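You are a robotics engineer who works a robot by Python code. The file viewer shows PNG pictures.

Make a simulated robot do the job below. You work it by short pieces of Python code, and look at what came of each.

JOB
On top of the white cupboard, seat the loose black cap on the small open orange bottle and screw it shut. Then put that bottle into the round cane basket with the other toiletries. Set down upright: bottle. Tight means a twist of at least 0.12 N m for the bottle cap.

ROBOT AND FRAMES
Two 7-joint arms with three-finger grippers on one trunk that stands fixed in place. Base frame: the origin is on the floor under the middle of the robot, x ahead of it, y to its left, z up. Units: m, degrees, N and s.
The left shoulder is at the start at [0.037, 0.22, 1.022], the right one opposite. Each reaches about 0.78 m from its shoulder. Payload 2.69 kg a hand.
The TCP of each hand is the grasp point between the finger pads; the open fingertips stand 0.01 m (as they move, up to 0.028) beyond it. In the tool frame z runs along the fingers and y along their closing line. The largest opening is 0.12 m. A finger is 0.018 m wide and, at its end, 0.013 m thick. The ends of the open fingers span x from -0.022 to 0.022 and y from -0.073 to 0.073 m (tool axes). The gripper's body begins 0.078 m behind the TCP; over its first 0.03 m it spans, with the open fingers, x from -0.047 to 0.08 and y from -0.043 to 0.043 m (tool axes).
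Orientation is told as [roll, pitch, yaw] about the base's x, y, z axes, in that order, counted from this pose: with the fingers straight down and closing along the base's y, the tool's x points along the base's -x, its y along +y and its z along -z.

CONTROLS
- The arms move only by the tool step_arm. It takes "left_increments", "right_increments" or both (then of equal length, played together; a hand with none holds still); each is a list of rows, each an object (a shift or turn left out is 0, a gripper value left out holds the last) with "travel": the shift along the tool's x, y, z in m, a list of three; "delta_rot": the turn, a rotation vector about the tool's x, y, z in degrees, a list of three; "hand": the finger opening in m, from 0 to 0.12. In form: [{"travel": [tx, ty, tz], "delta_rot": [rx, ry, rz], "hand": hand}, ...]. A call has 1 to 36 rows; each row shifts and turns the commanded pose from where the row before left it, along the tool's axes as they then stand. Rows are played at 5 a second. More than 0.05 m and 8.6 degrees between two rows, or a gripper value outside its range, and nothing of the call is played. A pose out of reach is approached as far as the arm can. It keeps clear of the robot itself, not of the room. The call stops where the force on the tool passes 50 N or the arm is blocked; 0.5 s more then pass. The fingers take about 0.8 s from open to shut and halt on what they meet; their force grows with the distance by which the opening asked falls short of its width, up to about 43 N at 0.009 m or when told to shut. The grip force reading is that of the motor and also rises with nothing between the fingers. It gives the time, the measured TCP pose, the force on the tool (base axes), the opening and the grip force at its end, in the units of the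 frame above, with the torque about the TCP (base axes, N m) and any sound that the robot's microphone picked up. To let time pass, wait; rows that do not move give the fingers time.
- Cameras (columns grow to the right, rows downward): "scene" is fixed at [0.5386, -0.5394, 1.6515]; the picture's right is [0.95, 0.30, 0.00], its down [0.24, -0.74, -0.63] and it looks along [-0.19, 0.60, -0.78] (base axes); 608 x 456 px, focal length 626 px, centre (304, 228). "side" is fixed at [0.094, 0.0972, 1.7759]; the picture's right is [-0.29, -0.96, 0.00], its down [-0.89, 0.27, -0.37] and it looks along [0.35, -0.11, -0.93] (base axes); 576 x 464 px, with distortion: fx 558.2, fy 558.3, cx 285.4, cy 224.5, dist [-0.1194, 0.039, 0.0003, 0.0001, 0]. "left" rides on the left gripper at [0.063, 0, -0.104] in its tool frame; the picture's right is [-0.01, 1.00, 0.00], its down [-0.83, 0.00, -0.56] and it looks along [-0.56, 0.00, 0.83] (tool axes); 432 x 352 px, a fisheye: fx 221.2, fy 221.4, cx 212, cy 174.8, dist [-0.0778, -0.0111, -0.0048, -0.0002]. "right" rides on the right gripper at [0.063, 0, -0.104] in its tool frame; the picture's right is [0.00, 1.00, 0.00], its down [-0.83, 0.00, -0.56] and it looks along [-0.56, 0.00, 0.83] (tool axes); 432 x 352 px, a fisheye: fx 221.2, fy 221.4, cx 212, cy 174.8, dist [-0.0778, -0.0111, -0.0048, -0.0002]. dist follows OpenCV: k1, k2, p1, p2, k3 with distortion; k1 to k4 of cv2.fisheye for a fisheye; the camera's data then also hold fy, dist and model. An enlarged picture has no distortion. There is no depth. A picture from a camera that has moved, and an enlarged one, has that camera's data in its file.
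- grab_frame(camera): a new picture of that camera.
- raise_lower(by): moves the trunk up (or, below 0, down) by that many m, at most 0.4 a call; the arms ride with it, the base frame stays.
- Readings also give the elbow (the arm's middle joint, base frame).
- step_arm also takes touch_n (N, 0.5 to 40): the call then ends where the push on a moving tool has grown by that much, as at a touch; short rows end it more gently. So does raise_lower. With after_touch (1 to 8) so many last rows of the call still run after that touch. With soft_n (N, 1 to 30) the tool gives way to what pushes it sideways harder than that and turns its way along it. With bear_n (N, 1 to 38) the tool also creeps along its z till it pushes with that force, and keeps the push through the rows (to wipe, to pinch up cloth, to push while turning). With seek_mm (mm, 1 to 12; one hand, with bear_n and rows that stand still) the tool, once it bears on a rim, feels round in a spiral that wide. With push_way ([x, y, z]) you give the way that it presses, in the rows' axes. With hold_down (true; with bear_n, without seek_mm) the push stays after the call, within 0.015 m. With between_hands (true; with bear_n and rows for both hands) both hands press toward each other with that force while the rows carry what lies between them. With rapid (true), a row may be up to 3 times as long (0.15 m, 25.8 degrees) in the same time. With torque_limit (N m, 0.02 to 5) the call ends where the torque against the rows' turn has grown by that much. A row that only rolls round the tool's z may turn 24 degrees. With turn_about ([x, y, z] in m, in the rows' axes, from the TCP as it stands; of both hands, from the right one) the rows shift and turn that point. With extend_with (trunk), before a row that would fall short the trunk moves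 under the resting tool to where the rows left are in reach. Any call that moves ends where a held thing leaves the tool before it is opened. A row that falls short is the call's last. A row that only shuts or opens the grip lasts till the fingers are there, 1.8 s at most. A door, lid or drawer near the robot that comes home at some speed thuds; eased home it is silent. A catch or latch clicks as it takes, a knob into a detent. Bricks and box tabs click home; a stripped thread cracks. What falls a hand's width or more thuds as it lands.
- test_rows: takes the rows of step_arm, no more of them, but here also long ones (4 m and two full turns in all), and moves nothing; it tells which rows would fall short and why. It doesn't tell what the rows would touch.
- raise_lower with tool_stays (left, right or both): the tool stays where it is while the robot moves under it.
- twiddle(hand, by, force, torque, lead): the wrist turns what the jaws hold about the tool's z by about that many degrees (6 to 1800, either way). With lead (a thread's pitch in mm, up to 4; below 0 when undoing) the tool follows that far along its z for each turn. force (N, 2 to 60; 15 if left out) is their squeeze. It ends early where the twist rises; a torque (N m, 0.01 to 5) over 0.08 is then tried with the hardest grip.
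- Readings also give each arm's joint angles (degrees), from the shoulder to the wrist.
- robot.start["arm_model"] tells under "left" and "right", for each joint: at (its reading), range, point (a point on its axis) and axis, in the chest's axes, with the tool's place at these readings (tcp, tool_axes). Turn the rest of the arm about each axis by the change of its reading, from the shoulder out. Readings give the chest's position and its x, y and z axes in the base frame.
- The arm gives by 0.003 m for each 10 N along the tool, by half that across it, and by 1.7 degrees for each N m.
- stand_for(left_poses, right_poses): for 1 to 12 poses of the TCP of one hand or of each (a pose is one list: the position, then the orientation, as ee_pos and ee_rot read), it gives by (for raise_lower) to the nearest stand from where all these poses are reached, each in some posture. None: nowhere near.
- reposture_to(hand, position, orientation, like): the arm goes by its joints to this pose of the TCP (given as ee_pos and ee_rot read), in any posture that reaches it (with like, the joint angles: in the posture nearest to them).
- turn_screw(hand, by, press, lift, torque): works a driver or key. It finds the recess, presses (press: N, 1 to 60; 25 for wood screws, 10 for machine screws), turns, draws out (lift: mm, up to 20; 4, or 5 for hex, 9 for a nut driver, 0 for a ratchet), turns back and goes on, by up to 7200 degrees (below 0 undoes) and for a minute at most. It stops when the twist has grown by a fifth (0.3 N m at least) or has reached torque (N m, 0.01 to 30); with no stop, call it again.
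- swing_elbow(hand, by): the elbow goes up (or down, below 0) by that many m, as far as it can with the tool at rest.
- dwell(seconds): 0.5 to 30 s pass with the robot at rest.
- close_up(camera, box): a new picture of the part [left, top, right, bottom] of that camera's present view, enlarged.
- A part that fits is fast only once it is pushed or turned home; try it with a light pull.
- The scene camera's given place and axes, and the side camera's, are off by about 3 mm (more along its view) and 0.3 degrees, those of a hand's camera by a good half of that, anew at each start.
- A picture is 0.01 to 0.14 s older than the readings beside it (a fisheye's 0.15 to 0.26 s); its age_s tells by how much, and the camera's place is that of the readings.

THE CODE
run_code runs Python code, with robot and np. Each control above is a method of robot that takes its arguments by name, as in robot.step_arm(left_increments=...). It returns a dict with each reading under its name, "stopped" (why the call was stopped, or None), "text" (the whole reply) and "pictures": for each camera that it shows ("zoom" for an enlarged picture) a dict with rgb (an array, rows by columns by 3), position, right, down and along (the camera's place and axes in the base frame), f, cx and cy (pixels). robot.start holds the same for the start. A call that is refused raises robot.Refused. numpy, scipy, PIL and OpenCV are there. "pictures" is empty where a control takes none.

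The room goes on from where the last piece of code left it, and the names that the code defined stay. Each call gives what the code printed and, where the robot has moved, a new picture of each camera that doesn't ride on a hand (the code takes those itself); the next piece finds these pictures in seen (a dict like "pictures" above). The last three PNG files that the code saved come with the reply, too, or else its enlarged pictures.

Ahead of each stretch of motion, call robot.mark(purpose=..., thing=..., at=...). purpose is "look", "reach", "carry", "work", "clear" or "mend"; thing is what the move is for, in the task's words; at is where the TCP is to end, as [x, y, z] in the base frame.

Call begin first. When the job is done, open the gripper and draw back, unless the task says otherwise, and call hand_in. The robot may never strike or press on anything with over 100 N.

Request:
begin()

```text
The code runs in /workdir/runs/start0.
clock: 0.0
left_ee_pos: [0.3932, 0.1808, 1.1035]
left_ee_rot: [0.0, -0.1, 0.0]
left_ft_force: [0.1, -0.8, 0.0]
left_torque: [-0.03, -0.01, -0.01]
left_opening: 0.12
left_grasp_force: 0.0
left_joint angles: [169.6, 27.7, 57.4, 78.6, -41.2, -102.3, 40.9]
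left_elbow: [0.1865, 0.3348, 1.2474]
right_ee_pos: [0.3171, -0.1325, 1.1554]
right_ee_rot: [0.1, 0.0, -0.1]
right_ft_force: [0.1, 0.2, 0.1]
right_torque: [0.02, -0.03, 0.02]
right_opening: 0.1201
right_grasp_force: 0.1
right_joint angles: [169.6, 27.4, 77.5, 82.1, -38.8, -112.5, 59.4]
right_elbow: [0.1791, -0.3291, 1.2528]
trunk travel left (down, up): [-0.387, 0.051]
chest position: [0.0183, 0.0004, 1.0288]
chest axes: [[0.94, -0.0002, -0.3412], [0.0002, 1.0, 0.0], [0.3412, -0.0001, 0.94]]
at 0 s; pictures: scene, side
```

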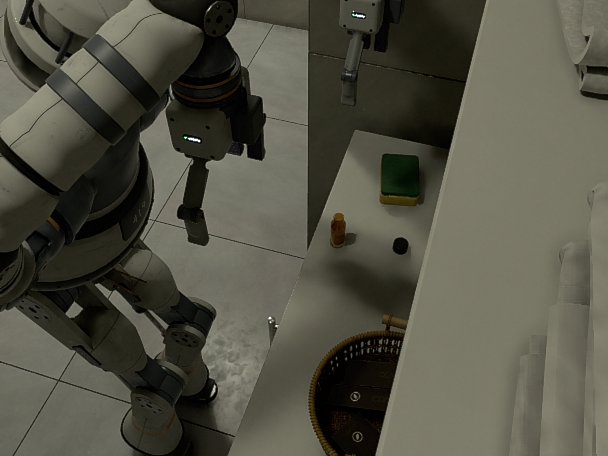

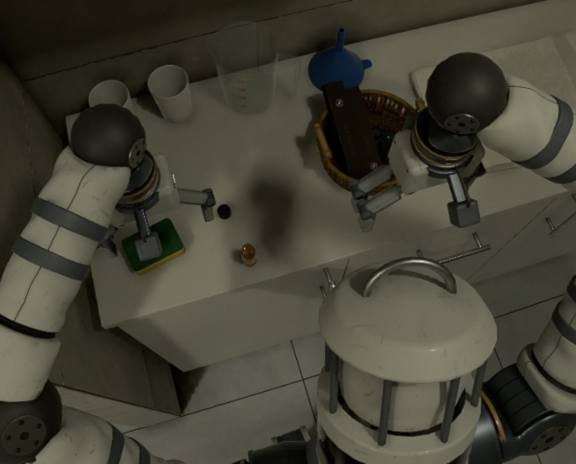

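```python
from PIL import Image
import cv2, json
print(robot.start.keys())
print(robot.start['arm_model'])
def save(p,name,scale=1,gain=1.0):
    im=p['rgb'].astype(np.float32)
    if gain!=1.0:
        im=255*(np.clip(im/255,0,1)**(1/gain))
    im=Image.fromarray(im.clip(0,255).astype(np.uint8))
    if scale!=1: im=im.resize((int(im.width*scale),int(im.height*scale)),Image.LANCZOS)
    im.save(name)
P={}
for c in ['left','right']:
    r=robot.grab_frame(camera=c)
    P[c]=r['pictures'][c]
    print(c,{k:v for k,v in P[c].items() if k!='rgb'})
    save(P[c],c+'.png',2,1.4)
for c in ['scene','side']:
    print(c,{k:v for k,v in robot.start['pictures'][c].items() if k!='rgb'})
save(robot.start['pictures']['side'],'side.png',2,1.4)
```

```text
dict_keys(['stopped', 'text', 'clock', 'left_ee_pos', 'left_ee_rot', 'left_ft_force', 'left_torque', 'left_opening', 'left_grasp_force', 'left_joint angles', 'left_elbow', 'right_ee_pos', 'right_ee_rot', 'right_ft_force', 'right_torque', 'right_opening', 'right_grasp_force', 'right_joint angles', 'right_elbow', 'trunk travel left (down, up)', 'chest position', 'chest axes', 'pictures', 'arm_model'])
{'left': {'at': [169.6, 27.71, 57.45, 78.64, -41.18, -102.34, 40.89], 'range': [[-66.0, 170.0], [-23.0, 147.0], [-147.0, 147.0], [2.0, 144.0], [-164.0, 164.0], [-115.0, 115.0], [-172.0, 172.0]], 'point': [[0.02, 0.1542, 0.0], [0.02, 0.2202, 0.0], [0.034, 0.2608, 0.0761], [0.0835, 0.3345, 0.2617], [0.138, 0.2965, 0.3234], [0.2512, 0.1796, 0.4064], [0.2701, 0.1796, 0.3547]], 'axis': [[0.0, -1.0, 0.0], [-0.9836, 0.0, 0.1806], [-0.1599, -0.4651, -0.8707], [0.7838, 0.4763, -0.3983], [-0.6198, 0.64, -0.4542], [-0.6153, -0.7555, -0.2249], [-0.3434, 0.0001, 0.9392]], 'slides': [False, False, False, False, False, False, False], 'tcp': [0.3269, 0.1795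, 0.1994], 'tool_axes': [[-0.9392, 0.0007, -0.3434], [0.0006, 1.0, 0.0001], [0.3434, -0.0001, -0.9392]]}, 'right': {'at': [169.6, 27.44, 77.53, 82.1, -38.8, -112.45, 59.36], 'range': [[-66.0, 170.0], [-23.0, 147.0], [-147.0, 147.0], [2.0, 144.0], [-164.0, 164.0], [-115.0, 115.0], [-172.0, 172.0]], 'point': [[0.02, -0.1542, 0.0], [0.02, -0.2202, 0.0], [0.034, -0.2605, 0.0763], [0.075, -0.3299, 0.2656], [0.1052, -0.2778, 0.3332], [0.1624, -0.1325, 0.4282], [0.1812, -0.1325, 0.3765]], 'axis': [[0.0, -1.0, 0.0], [0.9836, 0.0, -0.1806], [0.1603, -0.4609, 0.8729], [-0.9424, 0.1916, 0.2742], [0.3128, 0.795, 0.5198], [0.8086, -0.51, 0.2934], [0.341, 0.0, -0.94]], 'slides': [False, False, False, False, False, False, False], 'tcp': [0.2376, -0.1325, 0.221], 'tool_axes': [[-0.94, 0.0004, -0.341], [0.0004, 1.0, 0.0001], [0.341, 0.0, -0.94]]}}
left {'position': array([0.3303, 0.1799, 1.2078]), 'right': array([5.1e-03, 1.0e+00, 4.0e-04]), 'down': array([ 0.8291, -0.0045,  0.5591]), 'along': array([ 0.5591, -0.0025, -0.8291]), 'f': 221.2, 'cx': 212.0, 'cy': 174.8, 'fy': 221.4, 'dist': array([-0.0778, -0.0111, -0.0048, -0.0002]), 'model': 'fisheye', 'age_s': 0.248}
right {'position': array([ 0.2548, -0.1333,  1.2604]), 'right': array([-5.1e-03,  1.0e+00,  4.0e-04]), 'down': array([0.8315, 0.0041, 0.5555]), 'along': array([ 0.5555,  0.0031, -0.8315]), 'f': 221.2, 'cx': 212.0, 'cy': 174.8, 'fy': 221.4, 'dist': array([-0.0778, -0.0111, -0.0048, -0.0002]), 'model': 'fisheye', 'age_s': 0.243}
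scene {'position': array([ 0.5386, -0.5394,  1.6515]), 'right': array([0.9534, 0.3019, 0.    ]), 'down': array([ 0.2353, -0.7431, -0.6264]), 'along': array([-0.1891,  0.5972, -0.7795]), 'f': 626.4, 'cx': 304.0, 'cy': 228.0, 'age_s': 0.062}
side {'position': array([0.094 , 0.0972, 1.7759]), 'right': array([-0.2885, -0.9575,  0.    ]), 'down': array([-0.8901,  0.2682, -0.3684]), 'along': array([ 0.3528, -0.1063, -0.9297]), 'f': 558.2, 'cx': 285.4, 'cy': 224.5, 'fy': 558.3, 'dist': array([-1.194e-01,  3.900e-02,  3.000e-04,  1.000e-04,  0.000e+00]), 'model': 'radial', 'age_s': 0.071}
at 0 s; pictures: left.png, right.png, side.png
```

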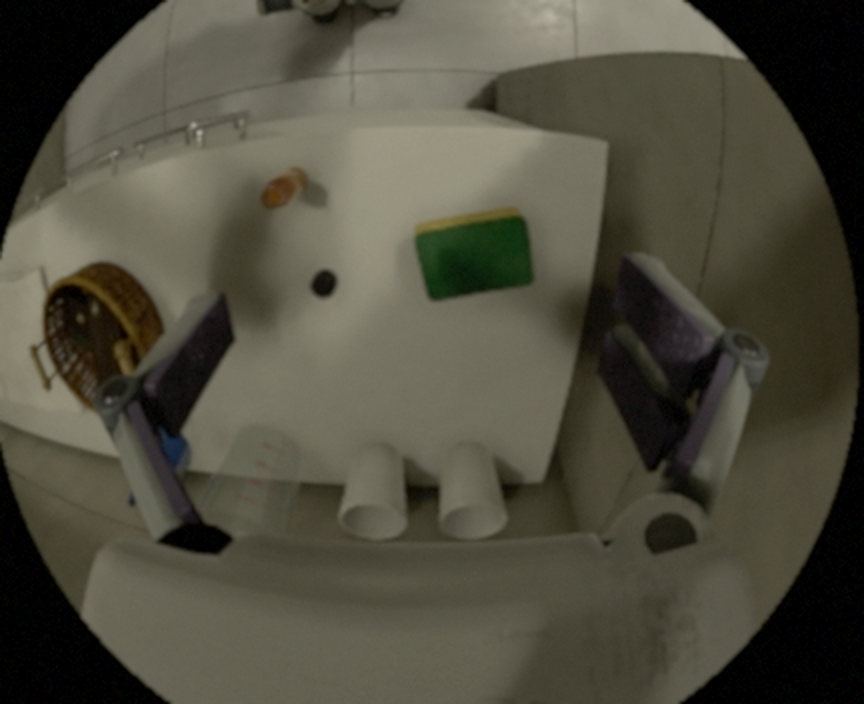

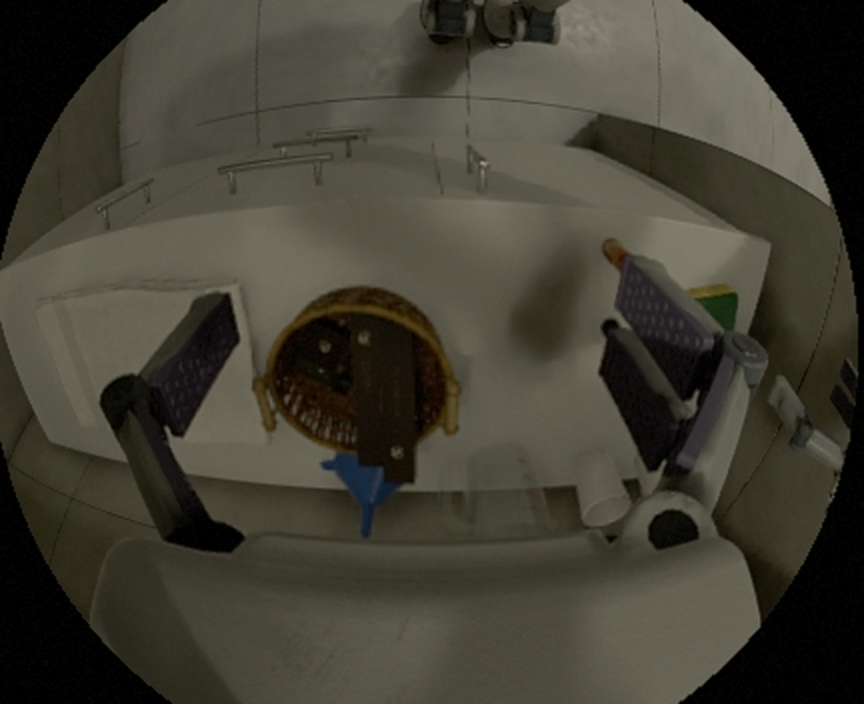

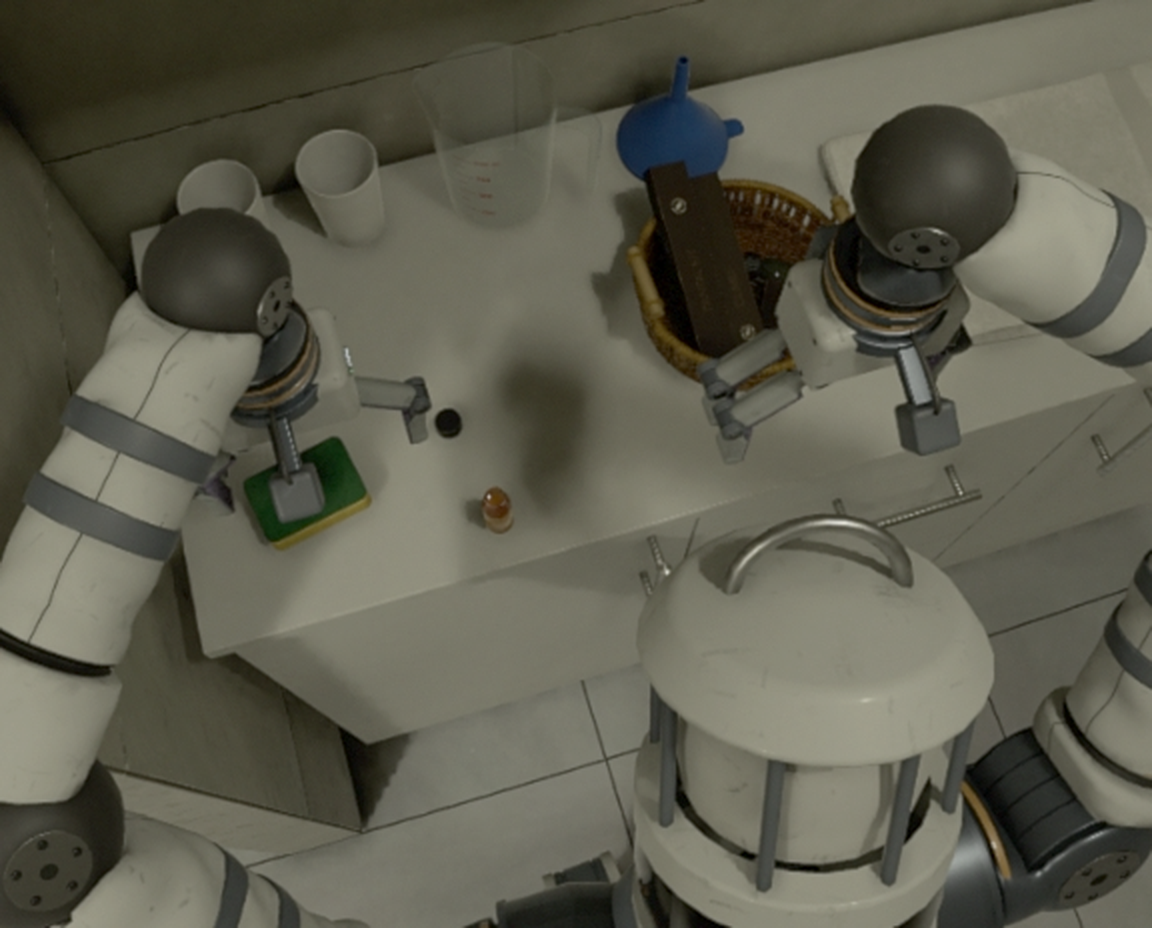

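```python
Z={}
def zoom(cam,box,name,gain=1.4,scale=1):
    r=robot.close_up(camera=cam,box=box)
    p=r['pictures']['zoom']; Z[name]=p
    print(name,p['rgb'].shape,{k:v for k,v in p.items() if k!='rgb'})
    save(p,name+'.png',scale,gain)
    return p
zoom('scene',[315,190,425,272],'z1')
zoom('side',[195,190,285,280],'z2')
zoom('side',[295,70,435,210],'z3',1.8)
```

```text
z1 (456, 608, 3) {'position': array([ 0.5386, -0.5394,  1.6515]), 'right': array([0.9534, 0.3019, 0.    ]), 'down': array([ 0.2353, -0.7431, -0.6264]), 'along': array([-0.1891,  0.5972, -0.7795]), 'f': 3462.4, 'cx': -60.8, 'cy': 211.4, 'age_s': 0.062}
z2 (461, 576, 3) {'position': array([0.094 , 0.0972, 1.7759]), 'right': array([-0.2885, -0.9575,  0.    ]), 'down': array([-0.8901,  0.2682, -0.3684]), 'along': array([ 0.3528, -0.1063, -0.9297]), 'f': 2846.6, 'cx': 520.5, 'cy': 176.4, 'age_s': 0.071}
z3 (461, 576, 3) {'position': array([0.094 , 0.0972, 1.7759]), 'right': array([-0.2885, -0.9575,  0.    ]), 'down': array([-0.8901,  0.2682, -0.3684]), 'along': array([ 0.3528, -0.1063, -0.9297]), 'f': 1801.8, 'cx': 26.8, 'cy': 507.6, 'age_s': 0.071}
at 0 s; pictures: z1.png, z2.png, z3.png
```

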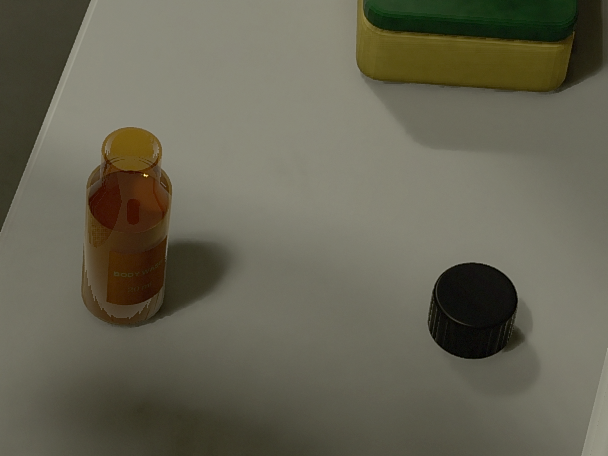

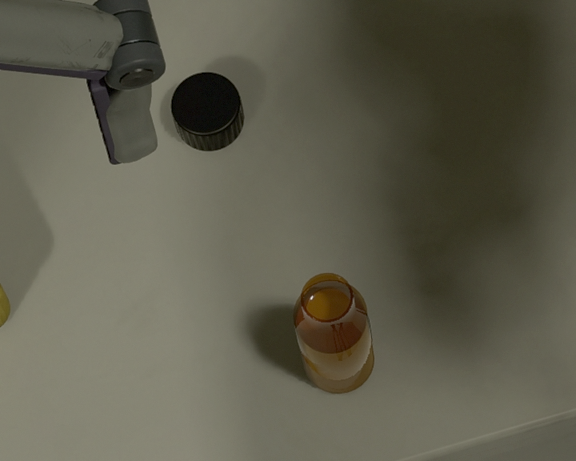

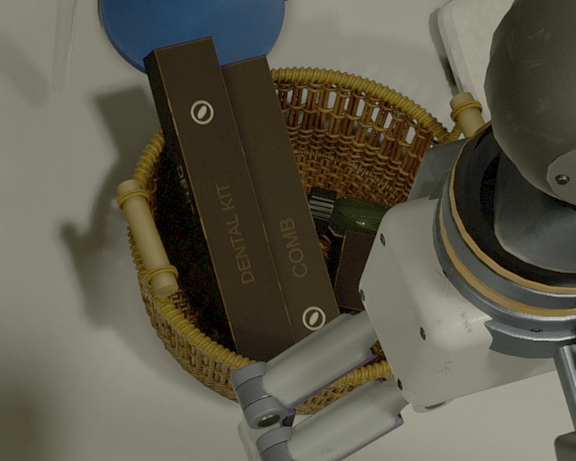

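```python
zoom('scene',[290,300,430,456],'z4',2.0)
zoom('right',[115,130,245,250],'z5',2.0,2)
zoom('left',[115,70,185,160],'z6',1.4,2)
```

```text
z4 (456, 608, 3) {'position': array([ 0.5386, -0.5394,  1.6515]), 'right': array([0.9534, 0.3019, 0.    ]), 'down': array([ 0.2353, -0.7431, -0.6264]), 'along': array([-0.1891,  0.5972, -0.7795]), 'f': 1831.1, 'cx': 140.3, 'cy': -210.5, 'age_s': 0.062}
z5 (432, 432, 3) {'position': array([ 0.2548, -0.1333,  1.2604]), 'right': array([-5.1e-03,  1.0e+00,  4.0e-04]), 'down': array([0.8315, 0.0041, 0.5555]), 'along': array([ 0.5555,  0.0031, -0.8315]), 'f': 649.8, 'cx': 329.0, 'cy': 161.6, 'age_s': 0.243}
z6 (432, 432, 3) {'position': array([0.3303, 0.1799, 1.2078]), 'right': array([5.1e-03, 1.0e+00, 4.0e-04]), 'down': array([ 0.8291, -0.0045,  0.5591]), 'along': array([ 0.5591, -0.0025, -0.8291]), 'f': 840.4, 'cx': 494.1, 'cy': 488.7, 'age_s': 0.248}
at 0 s; pictures: z4.png, z5.png, z6.png
```

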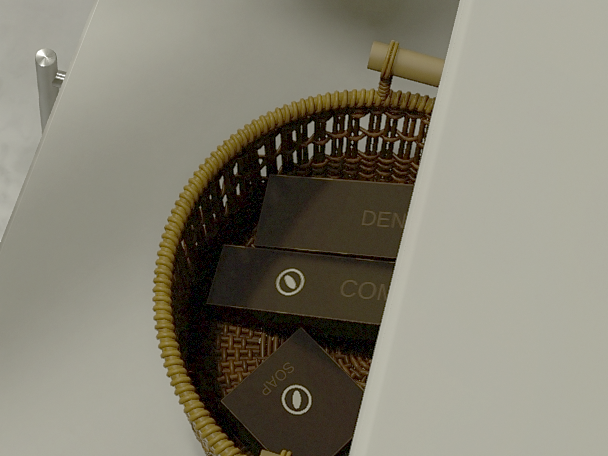

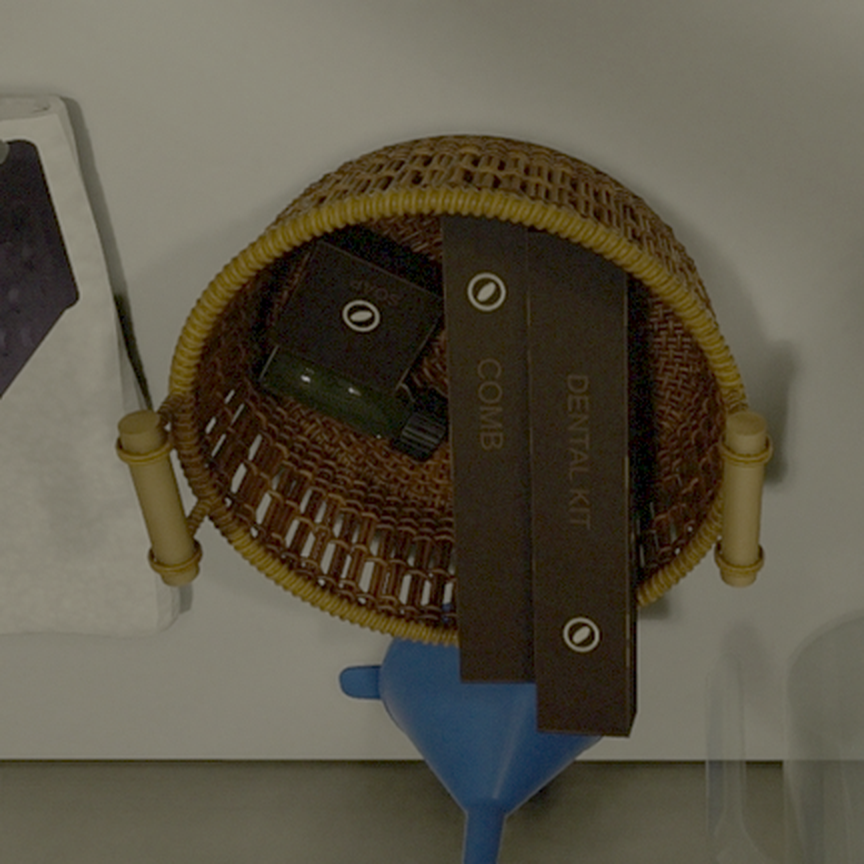

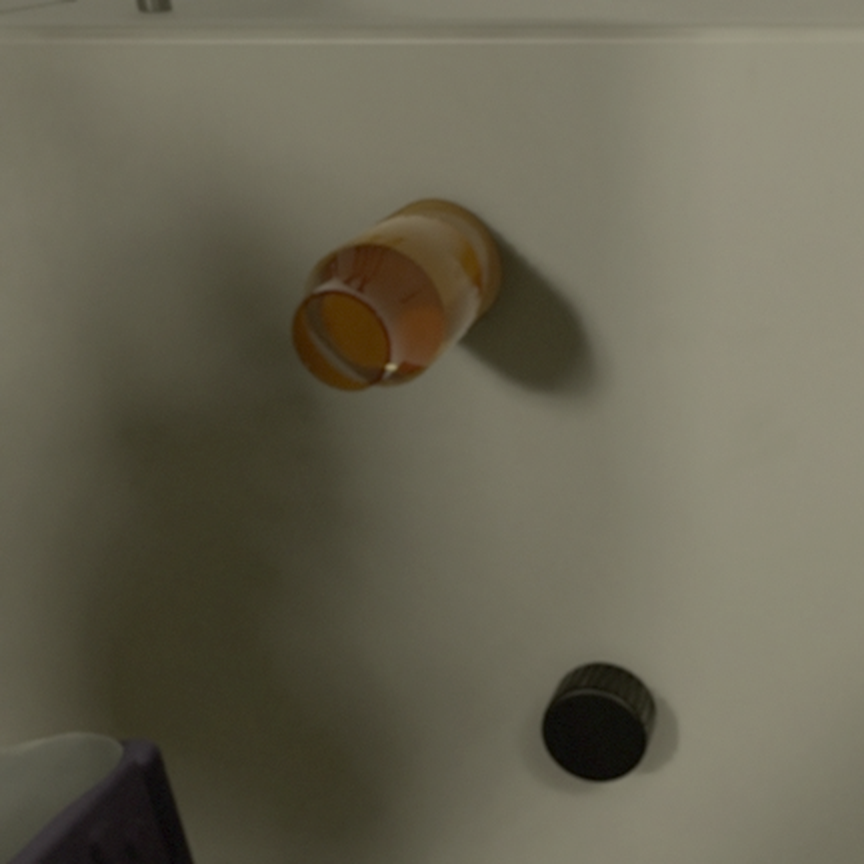

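```python
np.set_printoptions(precision=4,suppress=True)
from scipy.spatial.transform import Rotation as Rot
from scipy.optimize import least_squares
def ray(p,u,v):
    f=p['f']; fy=p.get('fy',f)
    if p.get('model')=='fisheye':
        K=np.array([[f,0,p['cx']],[0,fy,p['cy']],[0,0,1]])
        x,y=cv2.fisheye.undistortPoints(np.array([[[u,v]]],float),K,np.array(p['dist'],float)).ravel()
    elif p.get('model')=='radial':
        K=np.array([[f,0,p['cx']],[0,fy,p['cy']],[0,0,1]])
        x,y=cv2.undistortPoints(np.array([[[u,v]]],float),K,np.array(p['dist'],float)).ravel()
    else:
        x=(u-p['cx'])/f; y=(v-p['cy'])/fy
    d=x*np.array(p['right'])+y*np.array(p['down'])+np.array(p['along'])
    return np.array(p['position']),d/np.linalg.norm(d)
def proj(p,X):
    X=np.atleast_2d(X)-p['position']
    c=np.stack([X@p['right'],X@p['down'],X@p['along']],1)
    f=p['f']; fy=p.get('fy',f)
    K=np.array([[f,0,p['cx']],[0,fy,p['cy']],[0,0,1]])
    if p.get('model')=='fisheye':
        return cv2.fisheye.projectPoints(c[None].astype(float),np.zeros(3),np.zeros(3),K,np.array(p['dist'],float))[0][0]
    if p.get('model')=='radial':
        return cv2.projectPoints(c.astype(float),np.zeros(3),np.zeros(3),K,np.array(p['dist'],float))[0][:,0]
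    return np.stack([f*c[:,0]/c[:,2]+p['cx'],fy*c[:,1]/c[:,2]+p['cy']],1)
def tri(obs):
    A=np.zeros((3,3));b=np.zeros(3);R=[]
    for p,u,v in obs:
        o,d=ray(p,u,v);M=np.eye(3)-np.outer(d,d);A+=M;b+=M@o;R.append((o,M))
    X=np.linalg.solve(A,b)
    return X,[round(1000*np.linalg.norm(M@(X-o)),1) for o,M in R]
def onz(p,u,v,z):
    o,d=ray(p,u,v);return o+d*(z-o[2])/d[2]
print('cap top',tri([(Z['z1'],475.5,295),(Z['z2'],206.5,103.5),(Z['z6'],297.5,367.5)]))
print('mouth',tri([(Z['z1'],132,149),(Z['z2'],326.5,297),(Z['z6'],170.5,170)]))
print('base',tri([(Z['z1'],123,294),(Z['z2'],339,360),(Z['z6'],219,131)]))
print('comb logo',tri([(Z['z4'],290,282),(Z['z3'],314,318),(Z['z5'],243,146)]))
print('dental logo',tri([(Z['z3'],202,112),(Z['z5'],290.5,317.5)]))
print('soap logo',tri([(Z['z4'],296,400),(Z['z5'],180.5,158)]))
S=robot.start['pictures']
print('corner',tri([(S['scene'],355,130),(S['side'],103,327),(P['left'],304,71),(P['right'],385,121)]))
```

```text
cap top (array([0.502 , 0.0889, 0.8536]), [np.float64(0.7), np.float64(0.8), np.float64(1.3)])
mouth (array([0.4017, 0.0691, 0.9064]), [np.float64(0.9), np.float64(0.8), np.float64(1.4)])
base (array([0.4018, 0.0685, 0.8406]), [np.float64(1.2), np.float64(1.3), np.float64(1.8)])
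comb logo (array([ 0.4995, -0.193 ,  0.8743]), [np.float64(0.3), np.float64(0.4), np.float64(0.7)])
dental logo (array([ 0.6117, -0.1596,  0.9308]), [np.float64(0.4), np.float64(0.4)])
soap logo (array([ 0.5155, -0.2405,  0.8653]), [np.float64(0.7), np.float64(0.7)])
corner (array([0.3599, 0.3443, 0.8349]), [np.float64(1.2), np.float64(0.5), np.float64(0.4), np.float64(1.3)])
at 0 s; pictures: none, as the robot has not moved
```

```python
from PIL import ImageDraw
def circ(c,r,n=72):
    t=np.linspace(0,2*np.pi,n);return np.array(c)+np.stack([r*np.cos(t),r*np.sin(t),0*t],1)
def overlay(p,curves,scale=2,gain=1.5,crop=None):
    im=255*(p['rgb']/255.)**(1/gain)
    im=Image.fromarray(im.astype(np.uint8)); im=im.resize((im.width*scale,im.height*scale),Image.BICUBIC)
    d=ImageDraw.Draw(im)
    for C in curves:
        uv=(proj(p,C)+0.5)*scale-0.5
        d.line([tuple(x) for x in uv],fill=(0,255,255),width=1)
    if crop: im=im.crop([int(c*scale) for c in crop])
    return im
def ortho(p,z,x0,x1,y0,y1,res=0.00025,gain=2.0,grid=0.02):
    xs=np.arange(x1,x0,-res); ys=np.arange(y1,y0,-res)
    X,Y=np.meshgrid(xs,ys,indexing='ij')
    uv=proj(p,np.stack([X.ravel(),Y.ravel(),np.full(X.size,z)],1)).reshape(X.shape+(2,)).astype(np.float32)
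    im=cv2.remap(p['rgb'],uv[...,0],uv[...,1],cv2.INTER_CUBIC)
    im=Image.fromarray((255*(im/255.)**(1/gain)).astype(np.uint8)); d=ImageDraw.Draw(im)
    for x in np.arange(np.ceil(x0/grid)*grid,x1,grid):
        d.text((0,(x1-x)/res),'%.2f'%x,fill=(0,255,255))
        for y in np.arange(np.ceil(y0/grid)*grid,y1,grid):
            a,b=(y1-y)/res,(x1-x)/res
            d.line([(a-3,b),(a+3,b)],fill=(0,255,255));d.line([(a,b-3),(a,b+3)],fill=(0,255,255))
    for y in np.arange(np.ceil(y0/grid)*grid,y1,grid): d.text(((y1-y)/res,0),'%.2f'%y,fill=(0,255,255))
    return im
# rim fit
obs=[(Z['z5'],np.array([(183,370),(215,300),(290,232),(430,200),(560,220),(670,285),(728,380),(690,560),(440,633),(340,610),(250,560)])/2),
(Z['z4'],np.array([(420,103),(360,97),(300,110),(240,142),(190,192),(165,260),(168,345),(195,410)])),
(Z['z3'],np.array([(290,73),(350,80),(400,102),(155,145),(175,315),(220,355)]))]
def res(q):
    return np.concatenate([[np.linalg.norm(onz(p,u,v,q[2])[:2]-q[:2])-q[3] for u,v in U] for p,U in obs])
s=least_squares(res,[0.54,-0.19,0.91,0.09]);print(s.x,s.fun*1000)
ortho(Z['z5'],0.844,0.43,0.66,-0.31,-0.07).save('o1.png')
ortho(Z['z3'],0.844,0.43,0.66,-0.31,-0.07).save('o2.png')
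ortho(Z['z4'],0.844,0.43,0.66,-0.31,-0.07).save('o3.png')
```

```text
[ 0.5436 -0.2011  0.9051  0.0972] [-1.0744 -1.4245  0.0084 -0.2881  0.6556  1.3347  0.0001  1.3055 -1.3245
  0.4307  2.8668 -0.7711  0.0457 -0.7804 -0.7871  0.9256  0.5164  0.2784
  0.052   0.1409 -0.1426 -0.9078 -0.4694 -1.438   0.8472]
at 0 s; pictures: o1.png, o2.png, o3.png
```

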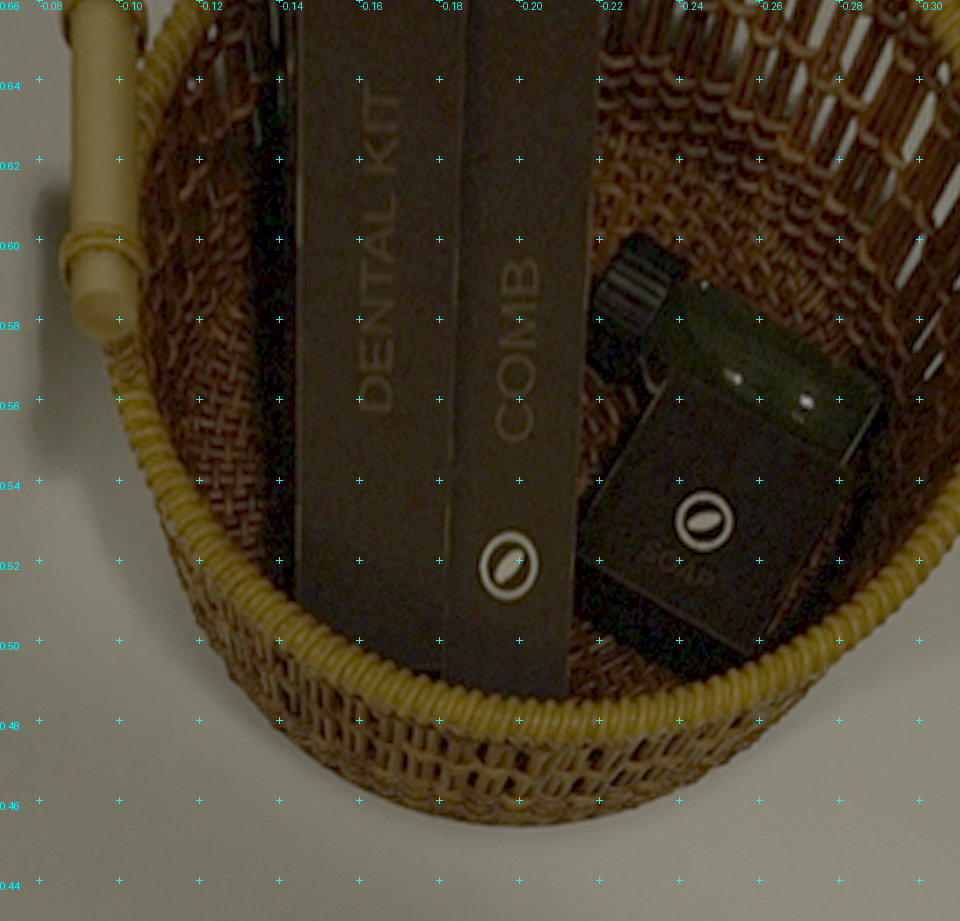

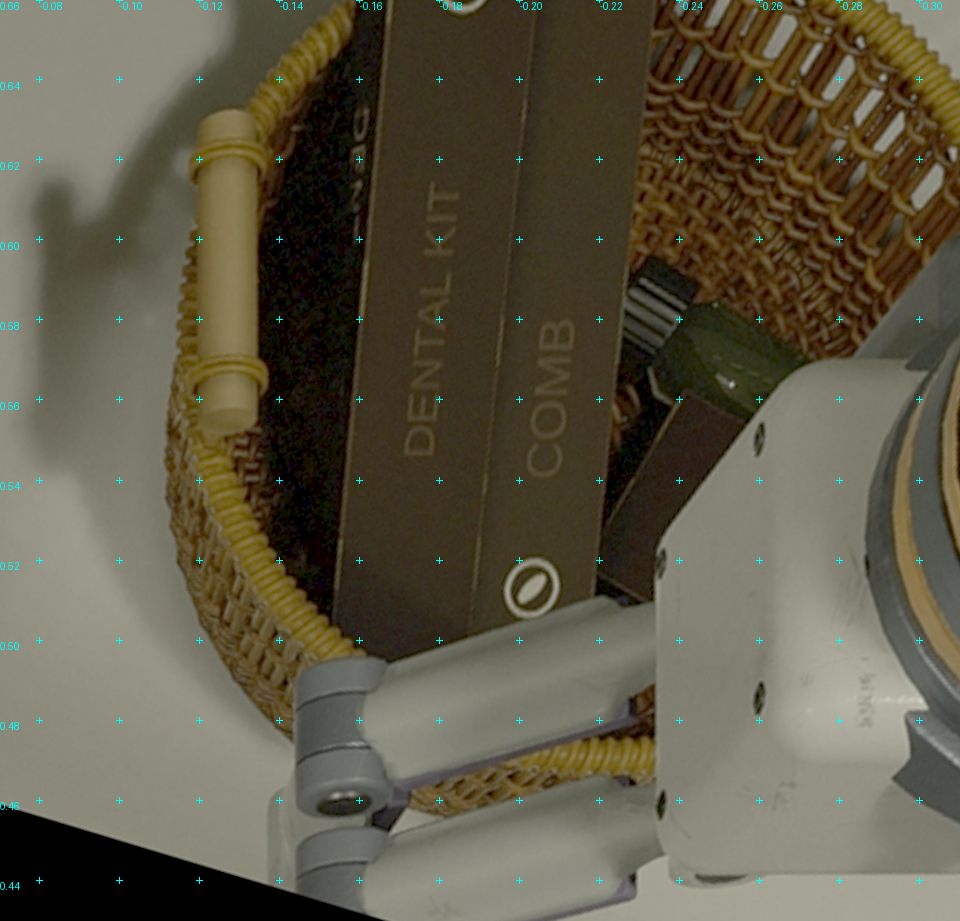

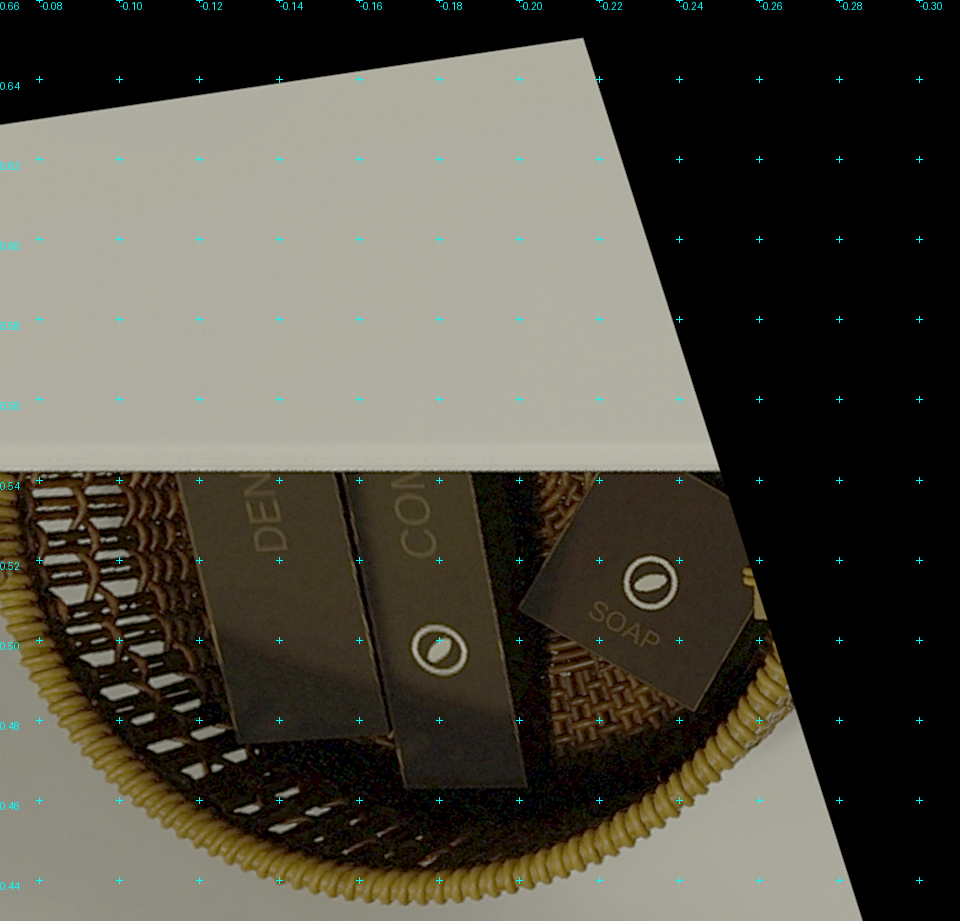

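```python
R0=np.diag([-1.,1,-1])
def Rof(rpy): return Rot.from_euler('xyz',rpy,degrees=True).as_matrix()@R0
def rpyof(R): return Rot.from_matrix(R@R0).as_euler('xyz',degrees=True)
def Rside(phi,pitch,up=True):
    a,b=np.radians([phi,pitch]); z=np.array([np.cos(a)*np.cos(b),-np.sin(a)*np.cos(b),-np.sin(b)])
    x=np.array([0,0,1.])*(1 if up else -1); x-=z*(x@z); x/=np.linalg.norm(x)
    return np.stack([x,np.cross(z,x),z],1)
def row(p0,Ra,p1,Rb,hand=None):
    r={'travel':(Ra.T@(np.array(p1)-p0)).tolist(),'delta_rot':Rot.from_matrix(Ra.T@Rb).as_rotvec(degrees=True).tolist()}
    if hand is not None: r['hand']=float(hand)
    return r
st=robot.start
def pose(h,s=None):
    s=s or st
    return np.array(s[h+'_ee_pos'],float),Rof(s[h+'_ee_rot'])
print('wall foot',onz(S['side'],180,415,0),onz(S['side'],100,400,0),onz(P['left'],249,37,0),onz(P['right'],299,58,0))
print('wall edge',[onz(P['left'],u,v,z) for (u,v) in [(300,27),(360,27)] for z in (0,0.5,1.0)])
print('handle',tri([(S['side'],326.5,270),(S['scene'],272,319),(P['right'],242,82)]))
for name,kw in [('place',dict(right_poses=[[0.60,-0.235,0.93,0,0,0],[0.60,-0.235,1.02,0,0,0]])),
  ('cap',dict(right_poses=[[0.502,0.089,0.868,0,0,0],[0.402,0.069,0.93,0,0,0]])),
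  ('hold up',dict(left_poses=[[0.392,0.075,0.864]+rpyof(Rside(30,2)).tolist()])),
  ('hold dn',dict(left_poses=[[0.392,0.075,0.864]+rpyof(Rside(30,2,False)).tolist()])),
  ('all',dict(left_poses=[[0.392,0.075,0.864]+rpyof(Rside(30,2)).tolist()],right_poses=[[0.502,0.089,0.868,0,0,0],[0.402,0.069,0.93,0,0,0],[0.60,-0.235,0.93,0,0,0],[0.60,-0.235,1.02,0,0,0]]))]:
    try: print(name,robot.stand_for(**kw)['text'])
    except Exception as e: print(name,e)
for up in (True,False):
  for phi in (20,35):
    p,R=pose('left'); R1=Rside(phi,2,up); p1=np.array([0.402,0.069,0.864])-0.012*R1[:,2]
    print(up,phi,robot.test_rows(left_increments=[row(p,R,p1+[0,0,0.08],R1),row(p1+[0,0,0.08],R1,p1,R1)])['text'])
```

```text
wall foot [0.2604 0.3842 0.    ] [0.3724 0.6156 0.    ] [0.2594 0.3783 0.    ] [0.2636 0.3822 0.    ]
wall edge [array([0.141 , 0.6787, 0.    ]), array([0.2194, 0.4722, 0.5   ]), array([0.2977, 0.2657, 1.    ]), array([-0.0479,  1.1779,  0.    ]), array([0.1087, 0.7648, 0.5   ]), array([0.2652, 0.3516, 1.    ])]
handle (array([ 0.342 , -0.0671,  0.7929]), [np.float64(17.6), np.float64(6.4), np.float64(11.9)])
place by: None
cap by: None
hold up by: None
hold dn by: None
all by: None
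True 20 left hand would fall short: row 1, 2 (row 1: joint 7 at its end (1 is at the shoulder); short by 0.062 m and 53.0 degrees; the last pose is in reach with the trunk moved by 0.05 m; with extend_with the robot looks for a place from which the rows are in reach)
True 35 left hand would fall short: row 1, 2 (row 1: joint 4 at its end (1 is at the shoulder); short by 0.032 m and 26.0 degrees; another posture of the arm reaches the last pose; with extend_with the robot looks for a place from which the rows are in reach)
False 20 left hand would fall short: row 1, 2 (row 1: joint 4 at its end (1 is at the shoulder); short by 0.076 m and 36.0 degrees; the last pose is in reach with the trunk moved by 0.05 m; with extend_with the robot looks for a place from which the rows are in reach)
False 35 left hand would fall short: row 1, 2 (row 1: joint 4 at its end (1 is at the shoulder); short by 0.074 m and 36.0 degrees; another posture of the arm reaches the last pose; with extend_with the robot looks for a place from which the rows are in reach)
at 0 s; pictures: scene, side
```

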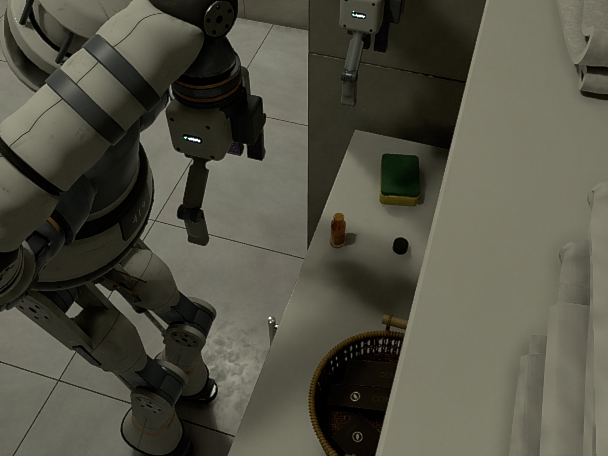

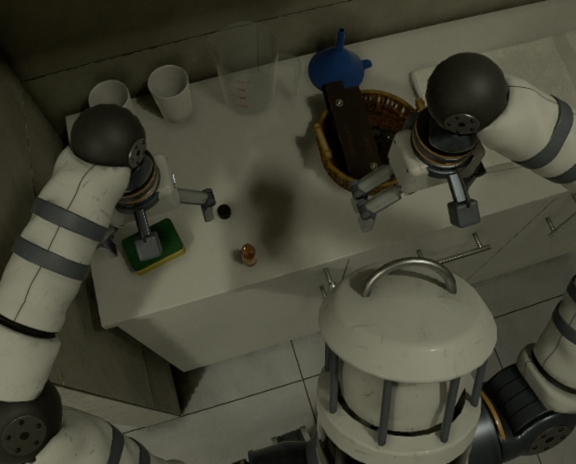

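```python
print(robot.stand_for(right_poses=[list(st['right_ee_pos'])+list(st['right_ee_rot'])]))
for ps in ([0.502,0.089,0.868,0,0,0],[0.402,0.069,0.93,0,0,0],[0.60,-0.235,0.93,0,0,0],[0.57,-0.235,0.93,0,0,0],[0.59,-0.235,0.93,0,-20,0]):
    print(ps,'R',robot.stand_for(right_poses=[ps])['text'],'L',robot.stand_for(left_poses=[ps])['text'])
    for h in ('left','right'):
        p,R=pose(h); print('   ',robot.test_rows(**{h+'_increments':[row(p,R,ps[:3],Rof(ps[3:]))]})['text'])
AM=robot.start['arm_model']
def fk(h,q,s=None,dz=0):
    s=s or st; m=AM[h]
    R=np.eye(3);t=np.zeros(3);pts=[]
    for i in range(7):
        a=np.array(m['axis'][i]);a=a/np.linalg.norm(a);c=np.array(m['point'][i])
        pts.append(R@c+t)
        Ri=cv2.Rodrigues(a*np.radians(q[i]-m['at'][i]))[0]
        t=t+R@(c-Ri@c);R=R@Ri
    C=np.array(s['chest axes']).T;c0=np.array(s['chest position'])+[0,0,dz]
    return C@(R@np.array(m['tcp'])+t)+c0, C@R@np.array(m['tool_axes']).T, np.array(pts)@C.T+c0
for h in ('left','right'): print(fk(h,st[h+'_joint angles']))
```

```text
{'stopped': None, 'text': 'by: 0.0', 'by': 0.0, 'pictures': {}}
[0.502, 0.089, 0.868, 0, 0, 0] R by: None L by: 0.0
    every row is in reach
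    right hand would fall short: row 1 (row 1: the arm would meet the robot's body; short by 0.009 m and 0.0 degrees; no clear posture reaches the last pose from here; it does with the tool turned by [11.0, -11.0, 0.0] degrees about the base axes; with extend_with the robot looks for a place from which the rows are in reach)
[0.402, 0.069, 0.93, 0, 0, 0] R by: -0.1 L by: 0.0
    every row is in reach
    right hand would fall short: row 1 (row 1: the arm would meet the other arm; short by 0.015 m and 0.0 degrees; the last pose is in reach with the trunk moved by -0.05 m; with extend_with the robot looks for a place from which the rows are in reach)
[0.6, -0.235, 0.93, 0, 0, 0] R by: None L by: None
    left hand would fall short: row 1 (row 1: the arm is stretched; short by 0.248 m and 0.0 degrees; no clear posture reaches the last pose from here; with extend_with the robot looks for a place from which the rows are in reach)
    right hand would fall short: row 1 (row 1: the arm is stretched; short by 0.024 m and 0.0 degrees; no clear posture reaches the last pose from here; it does with the tool turned by [0.0, -15.0, 0.0] degrees about the base axes; with extend_with the robot looks for a place from which the rows are in reach)
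[0.57, -0.235, 0.93, 0, 0, 0] R by: None L by: None
    left hand would fall short: row 1 (row 1: the arm would meet the robot's body; short by 0.222 m and 0.0 degrees; no clear posture reaches the last pose from here; with extend_with the robot looks for a place from which the rows are in reach)
    every row is in reach
[0.59, -0.235, 0.93, 0, -20, 0] R by: 0.0 L by: None
    left hand would fall short: row 1 (row 1: the arm would meet the robot's body; short by 0.187 m and 8.0 degrees; no clear posture reaches the last pose from here; with extend_with the robot looks for a place from which the rows are in reach)
    every row is in reach
(array([0.394 , 0.18  , 1.1047]), array([[-1.    , -0.0005,  0.003 ],
       [-0.0004,  1.    , -0.0001],
       [-0.003 , -0.0002, -1.    ]]), array([[0.0371, 0.1546, 1.022 ],
       [0.0371, 0.2206, 1.022 ],
       [0.0763, 0.2612, 1.0887],
       [0.1862, 0.3348, 1.2463],
       [0.2585, 0.2969, 1.2857],
       [0.3933, 0.1801, 1.3251],
       [0.3935, 0.1801, 1.27  ]]))
(array([ 0.317 , -0.1322,  1.1553]), array([[-0.9999,  0.0014, -0.0009],
       [ 0.0014,  1.    , -0.0016],
       [ 0.0009, -0.0016, -0.9999]]), array([[ 0.0371, -0.1538,  1.022 ],
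       [ 0.0371, -0.2198,  1.022 ],
       [ 0.0763, -0.2601,  1.0889],
       [ 0.1794, -0.3294,  1.2529],
       [ 0.2309, -0.2772,  1.3061],
       [ 0.3171, -0.1319,  1.3758],
       [ 0.3171, -0.132 ,  1.3207]]))
at 0 s; pictures: scene, side
```

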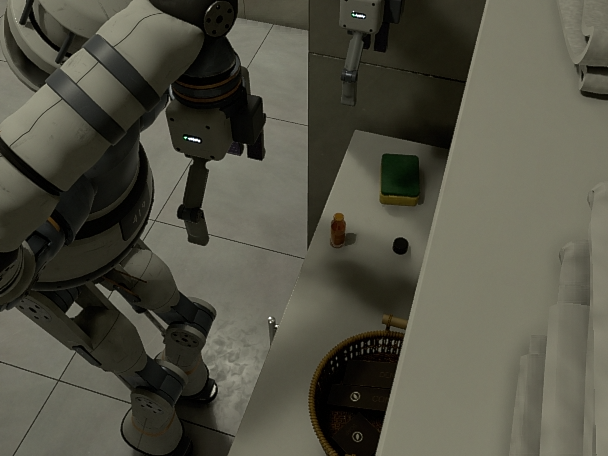

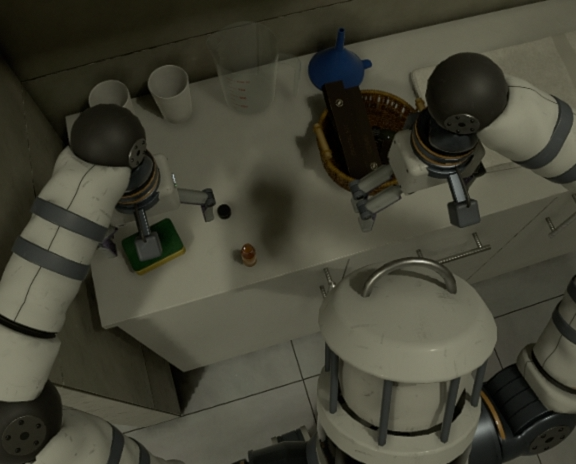

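```python
def ik(h,p,R,q0,s=None,w=0.0005,elbow_z=None):
    rg=np.array(AM[h]['range'])
    def f(q):
        pp,RR,pts=fk(h,q,s)
        r=[(pp-p)*10,cv2.Rodrigues(R.T@RR)[0].ravel(),w*np.radians(q-q0)]
        if elbow_z is not None: r.append([0.3*(pts[3][2]-elbow_z)])
        return np.concatenate(r)
    r=least_squares(f,np.clip(q0,rg[:,0]+.01,rg[:,1]-.01),bounds=(rg[:,0],rg[:,1]),x_scale=30,max_nfev=60)
    return r.x,np.linalg.norm(r.fun[:6])
B=np.array([0.4017,0.069,0.865])
rng=np.random.default_rng(0)
for up in (True,):
  R1=Rside(-40,10,up);p1=B-0.016*R1[:,2]
  for ez in (0.8,0.9,1.0,1.1):
    sols=[]
    for k in range(8):
        rg=np.array(AM['right']['range']);q,e=ik('right',p1,R1,rng.uniform(rg[:,0],rg[:,1]),elbow_z=ez)
        if e<0.01 and not any(np.abs(q-x).max()<8 for x in sols): sols.append(q);print(up,ez,q.round(0),fk('right',q)[2][3])
zoom('side',[290,235,380,315],'z7')
zoom('right',[200,55,280,115],'z8',1.4,1)
print([onz(Z['z1'],u,v,0.838) for u,v in [(80,0),(0,232)]],[onz(Z['z6'],u,v,0.838) for u,v in [(10,21),(420,21)]])
```

```text
True 0.8 [ 53.  27. 114. 137. -11.  60.  50.] [ 0.194  -0.3274  0.7997]
True 0.9 [ 83.  31.  85. 137. 163. -67. -99.] [ 0.2707 -0.3467  0.8999]
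True 0.9 [ 83.  31.  85. 137. -17.  67.  81.] [ 0.2708 -0.3466  0.9   ]
True 1.0 [108.  25.  62. 137. -17.  74. 106.] [ 0.3117 -0.3183  0.9997]
True 1.1 [126.  12.  46. 137. 164. -80. -52.] [ 0.3204 -0.2627  1.0807]
True 1.1 [130.   8.  43. 137. -15.  82. 133.] [ 0.3181 -0.2435  1.0998]
z7 (461, 576, 3) {'position': array([0.094 , 0.0972, 1.7759]), 'right': array([-0.2885, -0.9575,  0.    ]), 'down': array([-0.8901,  0.2682, -0.3684]), 'along': array([ 0.3528, -0.1063, -0.9297]), 'f': 3193.8, 'cx': 2.3, 'cy': -60.3, 'age_s': 0.071}
z8 (432, 432, 3) {'position': array([ 0.2548, -0.1333,  1.2604]), 'right': array([-0.0051,  1.    ,  0.0004]), 'down': array([0.8315, 0.0041, 0.5555]), 'along': array([ 0.5555,  0.0031, -0.8315]), 'f': 996.3, 'cx': 61.9, 'cy': 680.2, 'age_s': 0.243}
[array([0.3579, 0.1793, 0.838 ]), array([0.361 , 0.0818, 0.838 ])] [array([ 0.361 , -0.0069,  0.838 ]), array([0.3618, 0.1513, 0.838 ])]
at 0 s; pictures: z7.png, z8.png
```

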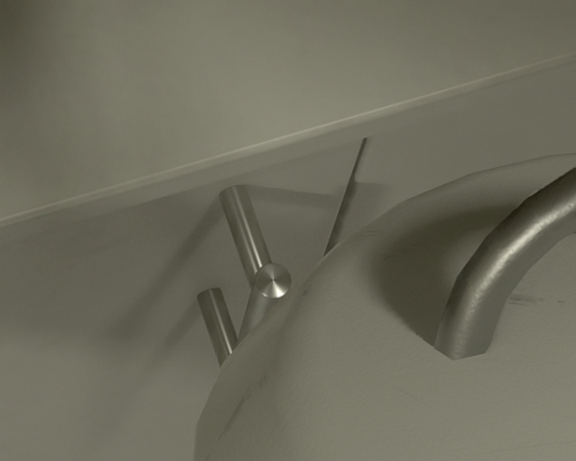

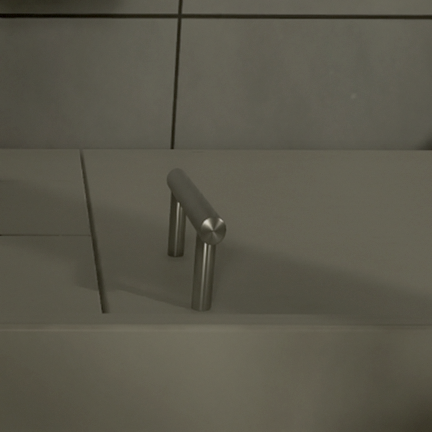

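```python
print('handle',tri([(Z['z7'],273,280),(Z['z8'],213,231),(Z['z4'],46,57)]))
from scipy.spatial.transform import Slerp, RotationSpline
from scipy.interpolate import PchipInterpolator
def path(p0,Ra,wps,h0=None):
    # wps: list of (n_rows, pos, R, hand); smooth through the waypoints
    T=np.cumsum([0]+[w[0] for w in wps]);ps=np.array([p0]+[w[1] for w in wps])
    t=np.arange(T[-1]+1)
    pp=PchipInterpolator(T,ps)(t)
    RR=Slerp(T,Rot.from_matrix([Ra]+[w[2] for w in wps]))(t).as_matrix()
    hh=[None]*len(t) if h0 is None else np.interp(t,T,[h0]+[w[3] for w in wps])
    rows=[row(pp[i],RR[i],pp[i+1],RR[i+1],hh[i+1]) for i in range(len(t)-1)]
    return rows,pp,RR
def mx(rows): return len(rows),round(max(np.linalg.norm(r.get('travel',0)) for r in rows),4),round(max(np.linalg.norm(r.get('delta_rot',0)) for r in rows),2)
p,R=pose('right')
for phi in (-40,-48,-56):
  for pit in (10,14):
    R1=Rside(phi,pit);p1=B-0.016*R1[:,2]
    pre=p1-0.045*R1[:,2]+[0,0,0.01]
    rows,pp,RR=path(p,R,[(22,pre,R1,0),(4,p1,R1,0)])
    print(phi,pit,mx(rows),robot.test_rows(right_increments=rows)['text'])
cv=[circ([0.502,0.0889,0.8536],0.0118),circ([0.502,0.0889,0.8385],0.0125),circ([0.4017,0.0691,0.9064],0.008),circ([0.4017,0.0691,0.84],0.012),circ([0.4017,0.0691,0.886],0.012)]
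a=overlay(Z['z1'],cv,2,crop=(60,110,540,380));a.save('a.png')
a=overlay(Z['z2'],cv,2,crop=(140,50,420,410));a.save('b.png')
a=overlay(Z['z6'],cv,3,crop=(120,80,360,410));a.save('c.png')
```

```text
handle (array([ 0.3344, -0.0658,  0.7797]), [np.float64(0.5), np.float64(0.5), np.float64(0.2)])
-40 10 (26, np.float64(0.0201), np.float64(6.79)) right hand would fall short: row 16, 17, 18, 19, 20, 21, 22 (row 16: joint 4 at its end (1 is at the shoulder); short by 0.01 m and 6.0 degrees; another posture of the arm reaches the last pose; with extend_with the robot looks for a place from which the rows are in reach)
-40 14 (26, np.float64(0.0192), np.float64(6.75)) right hand would fall short: row 15, 17, 18, 19, 20, 21, 22 (row 15: joint 4, 7 at its end (1 is at the shoulder); short by 0.009 m and 5.0 degrees; another posture of the arm reaches the last pose; with extend_with the robot looks for a place from which the rows are in reach)
-48 10 (26, np.float64(0.0196), np.float64(6.53)) right hand would fall short: row 18, 19, 20, 21, 22 (row 18: joint 4 at its end (1 is at the shoulder); short by 0.006 m and 3.0 degrees; another posture of the arm reaches the last pose; with extend_with the robot looks for a place from which the rows are in reach)
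-48 14 (26, np.float64(0.0187), np.float64(6.48)) right hand would fall short: row 18, 19, 20, 21, 22 (row 18: joint 4 at its end (1 is at the shoulder); short by 0.006 m and 3.0 degrees; another posture of the arm reaches the last pose; with extend_with the robot looks for a place from which the rows are in reach)
-56 10 (26, np.float64(0.0192), np.float64(6.26)) every row is in reach
-56 14 (26, np.float64(0.0184), np.float64(6.2)) every row is in reach
at 0 s; pictures: scene, side, a.png, b.png, c.png
```

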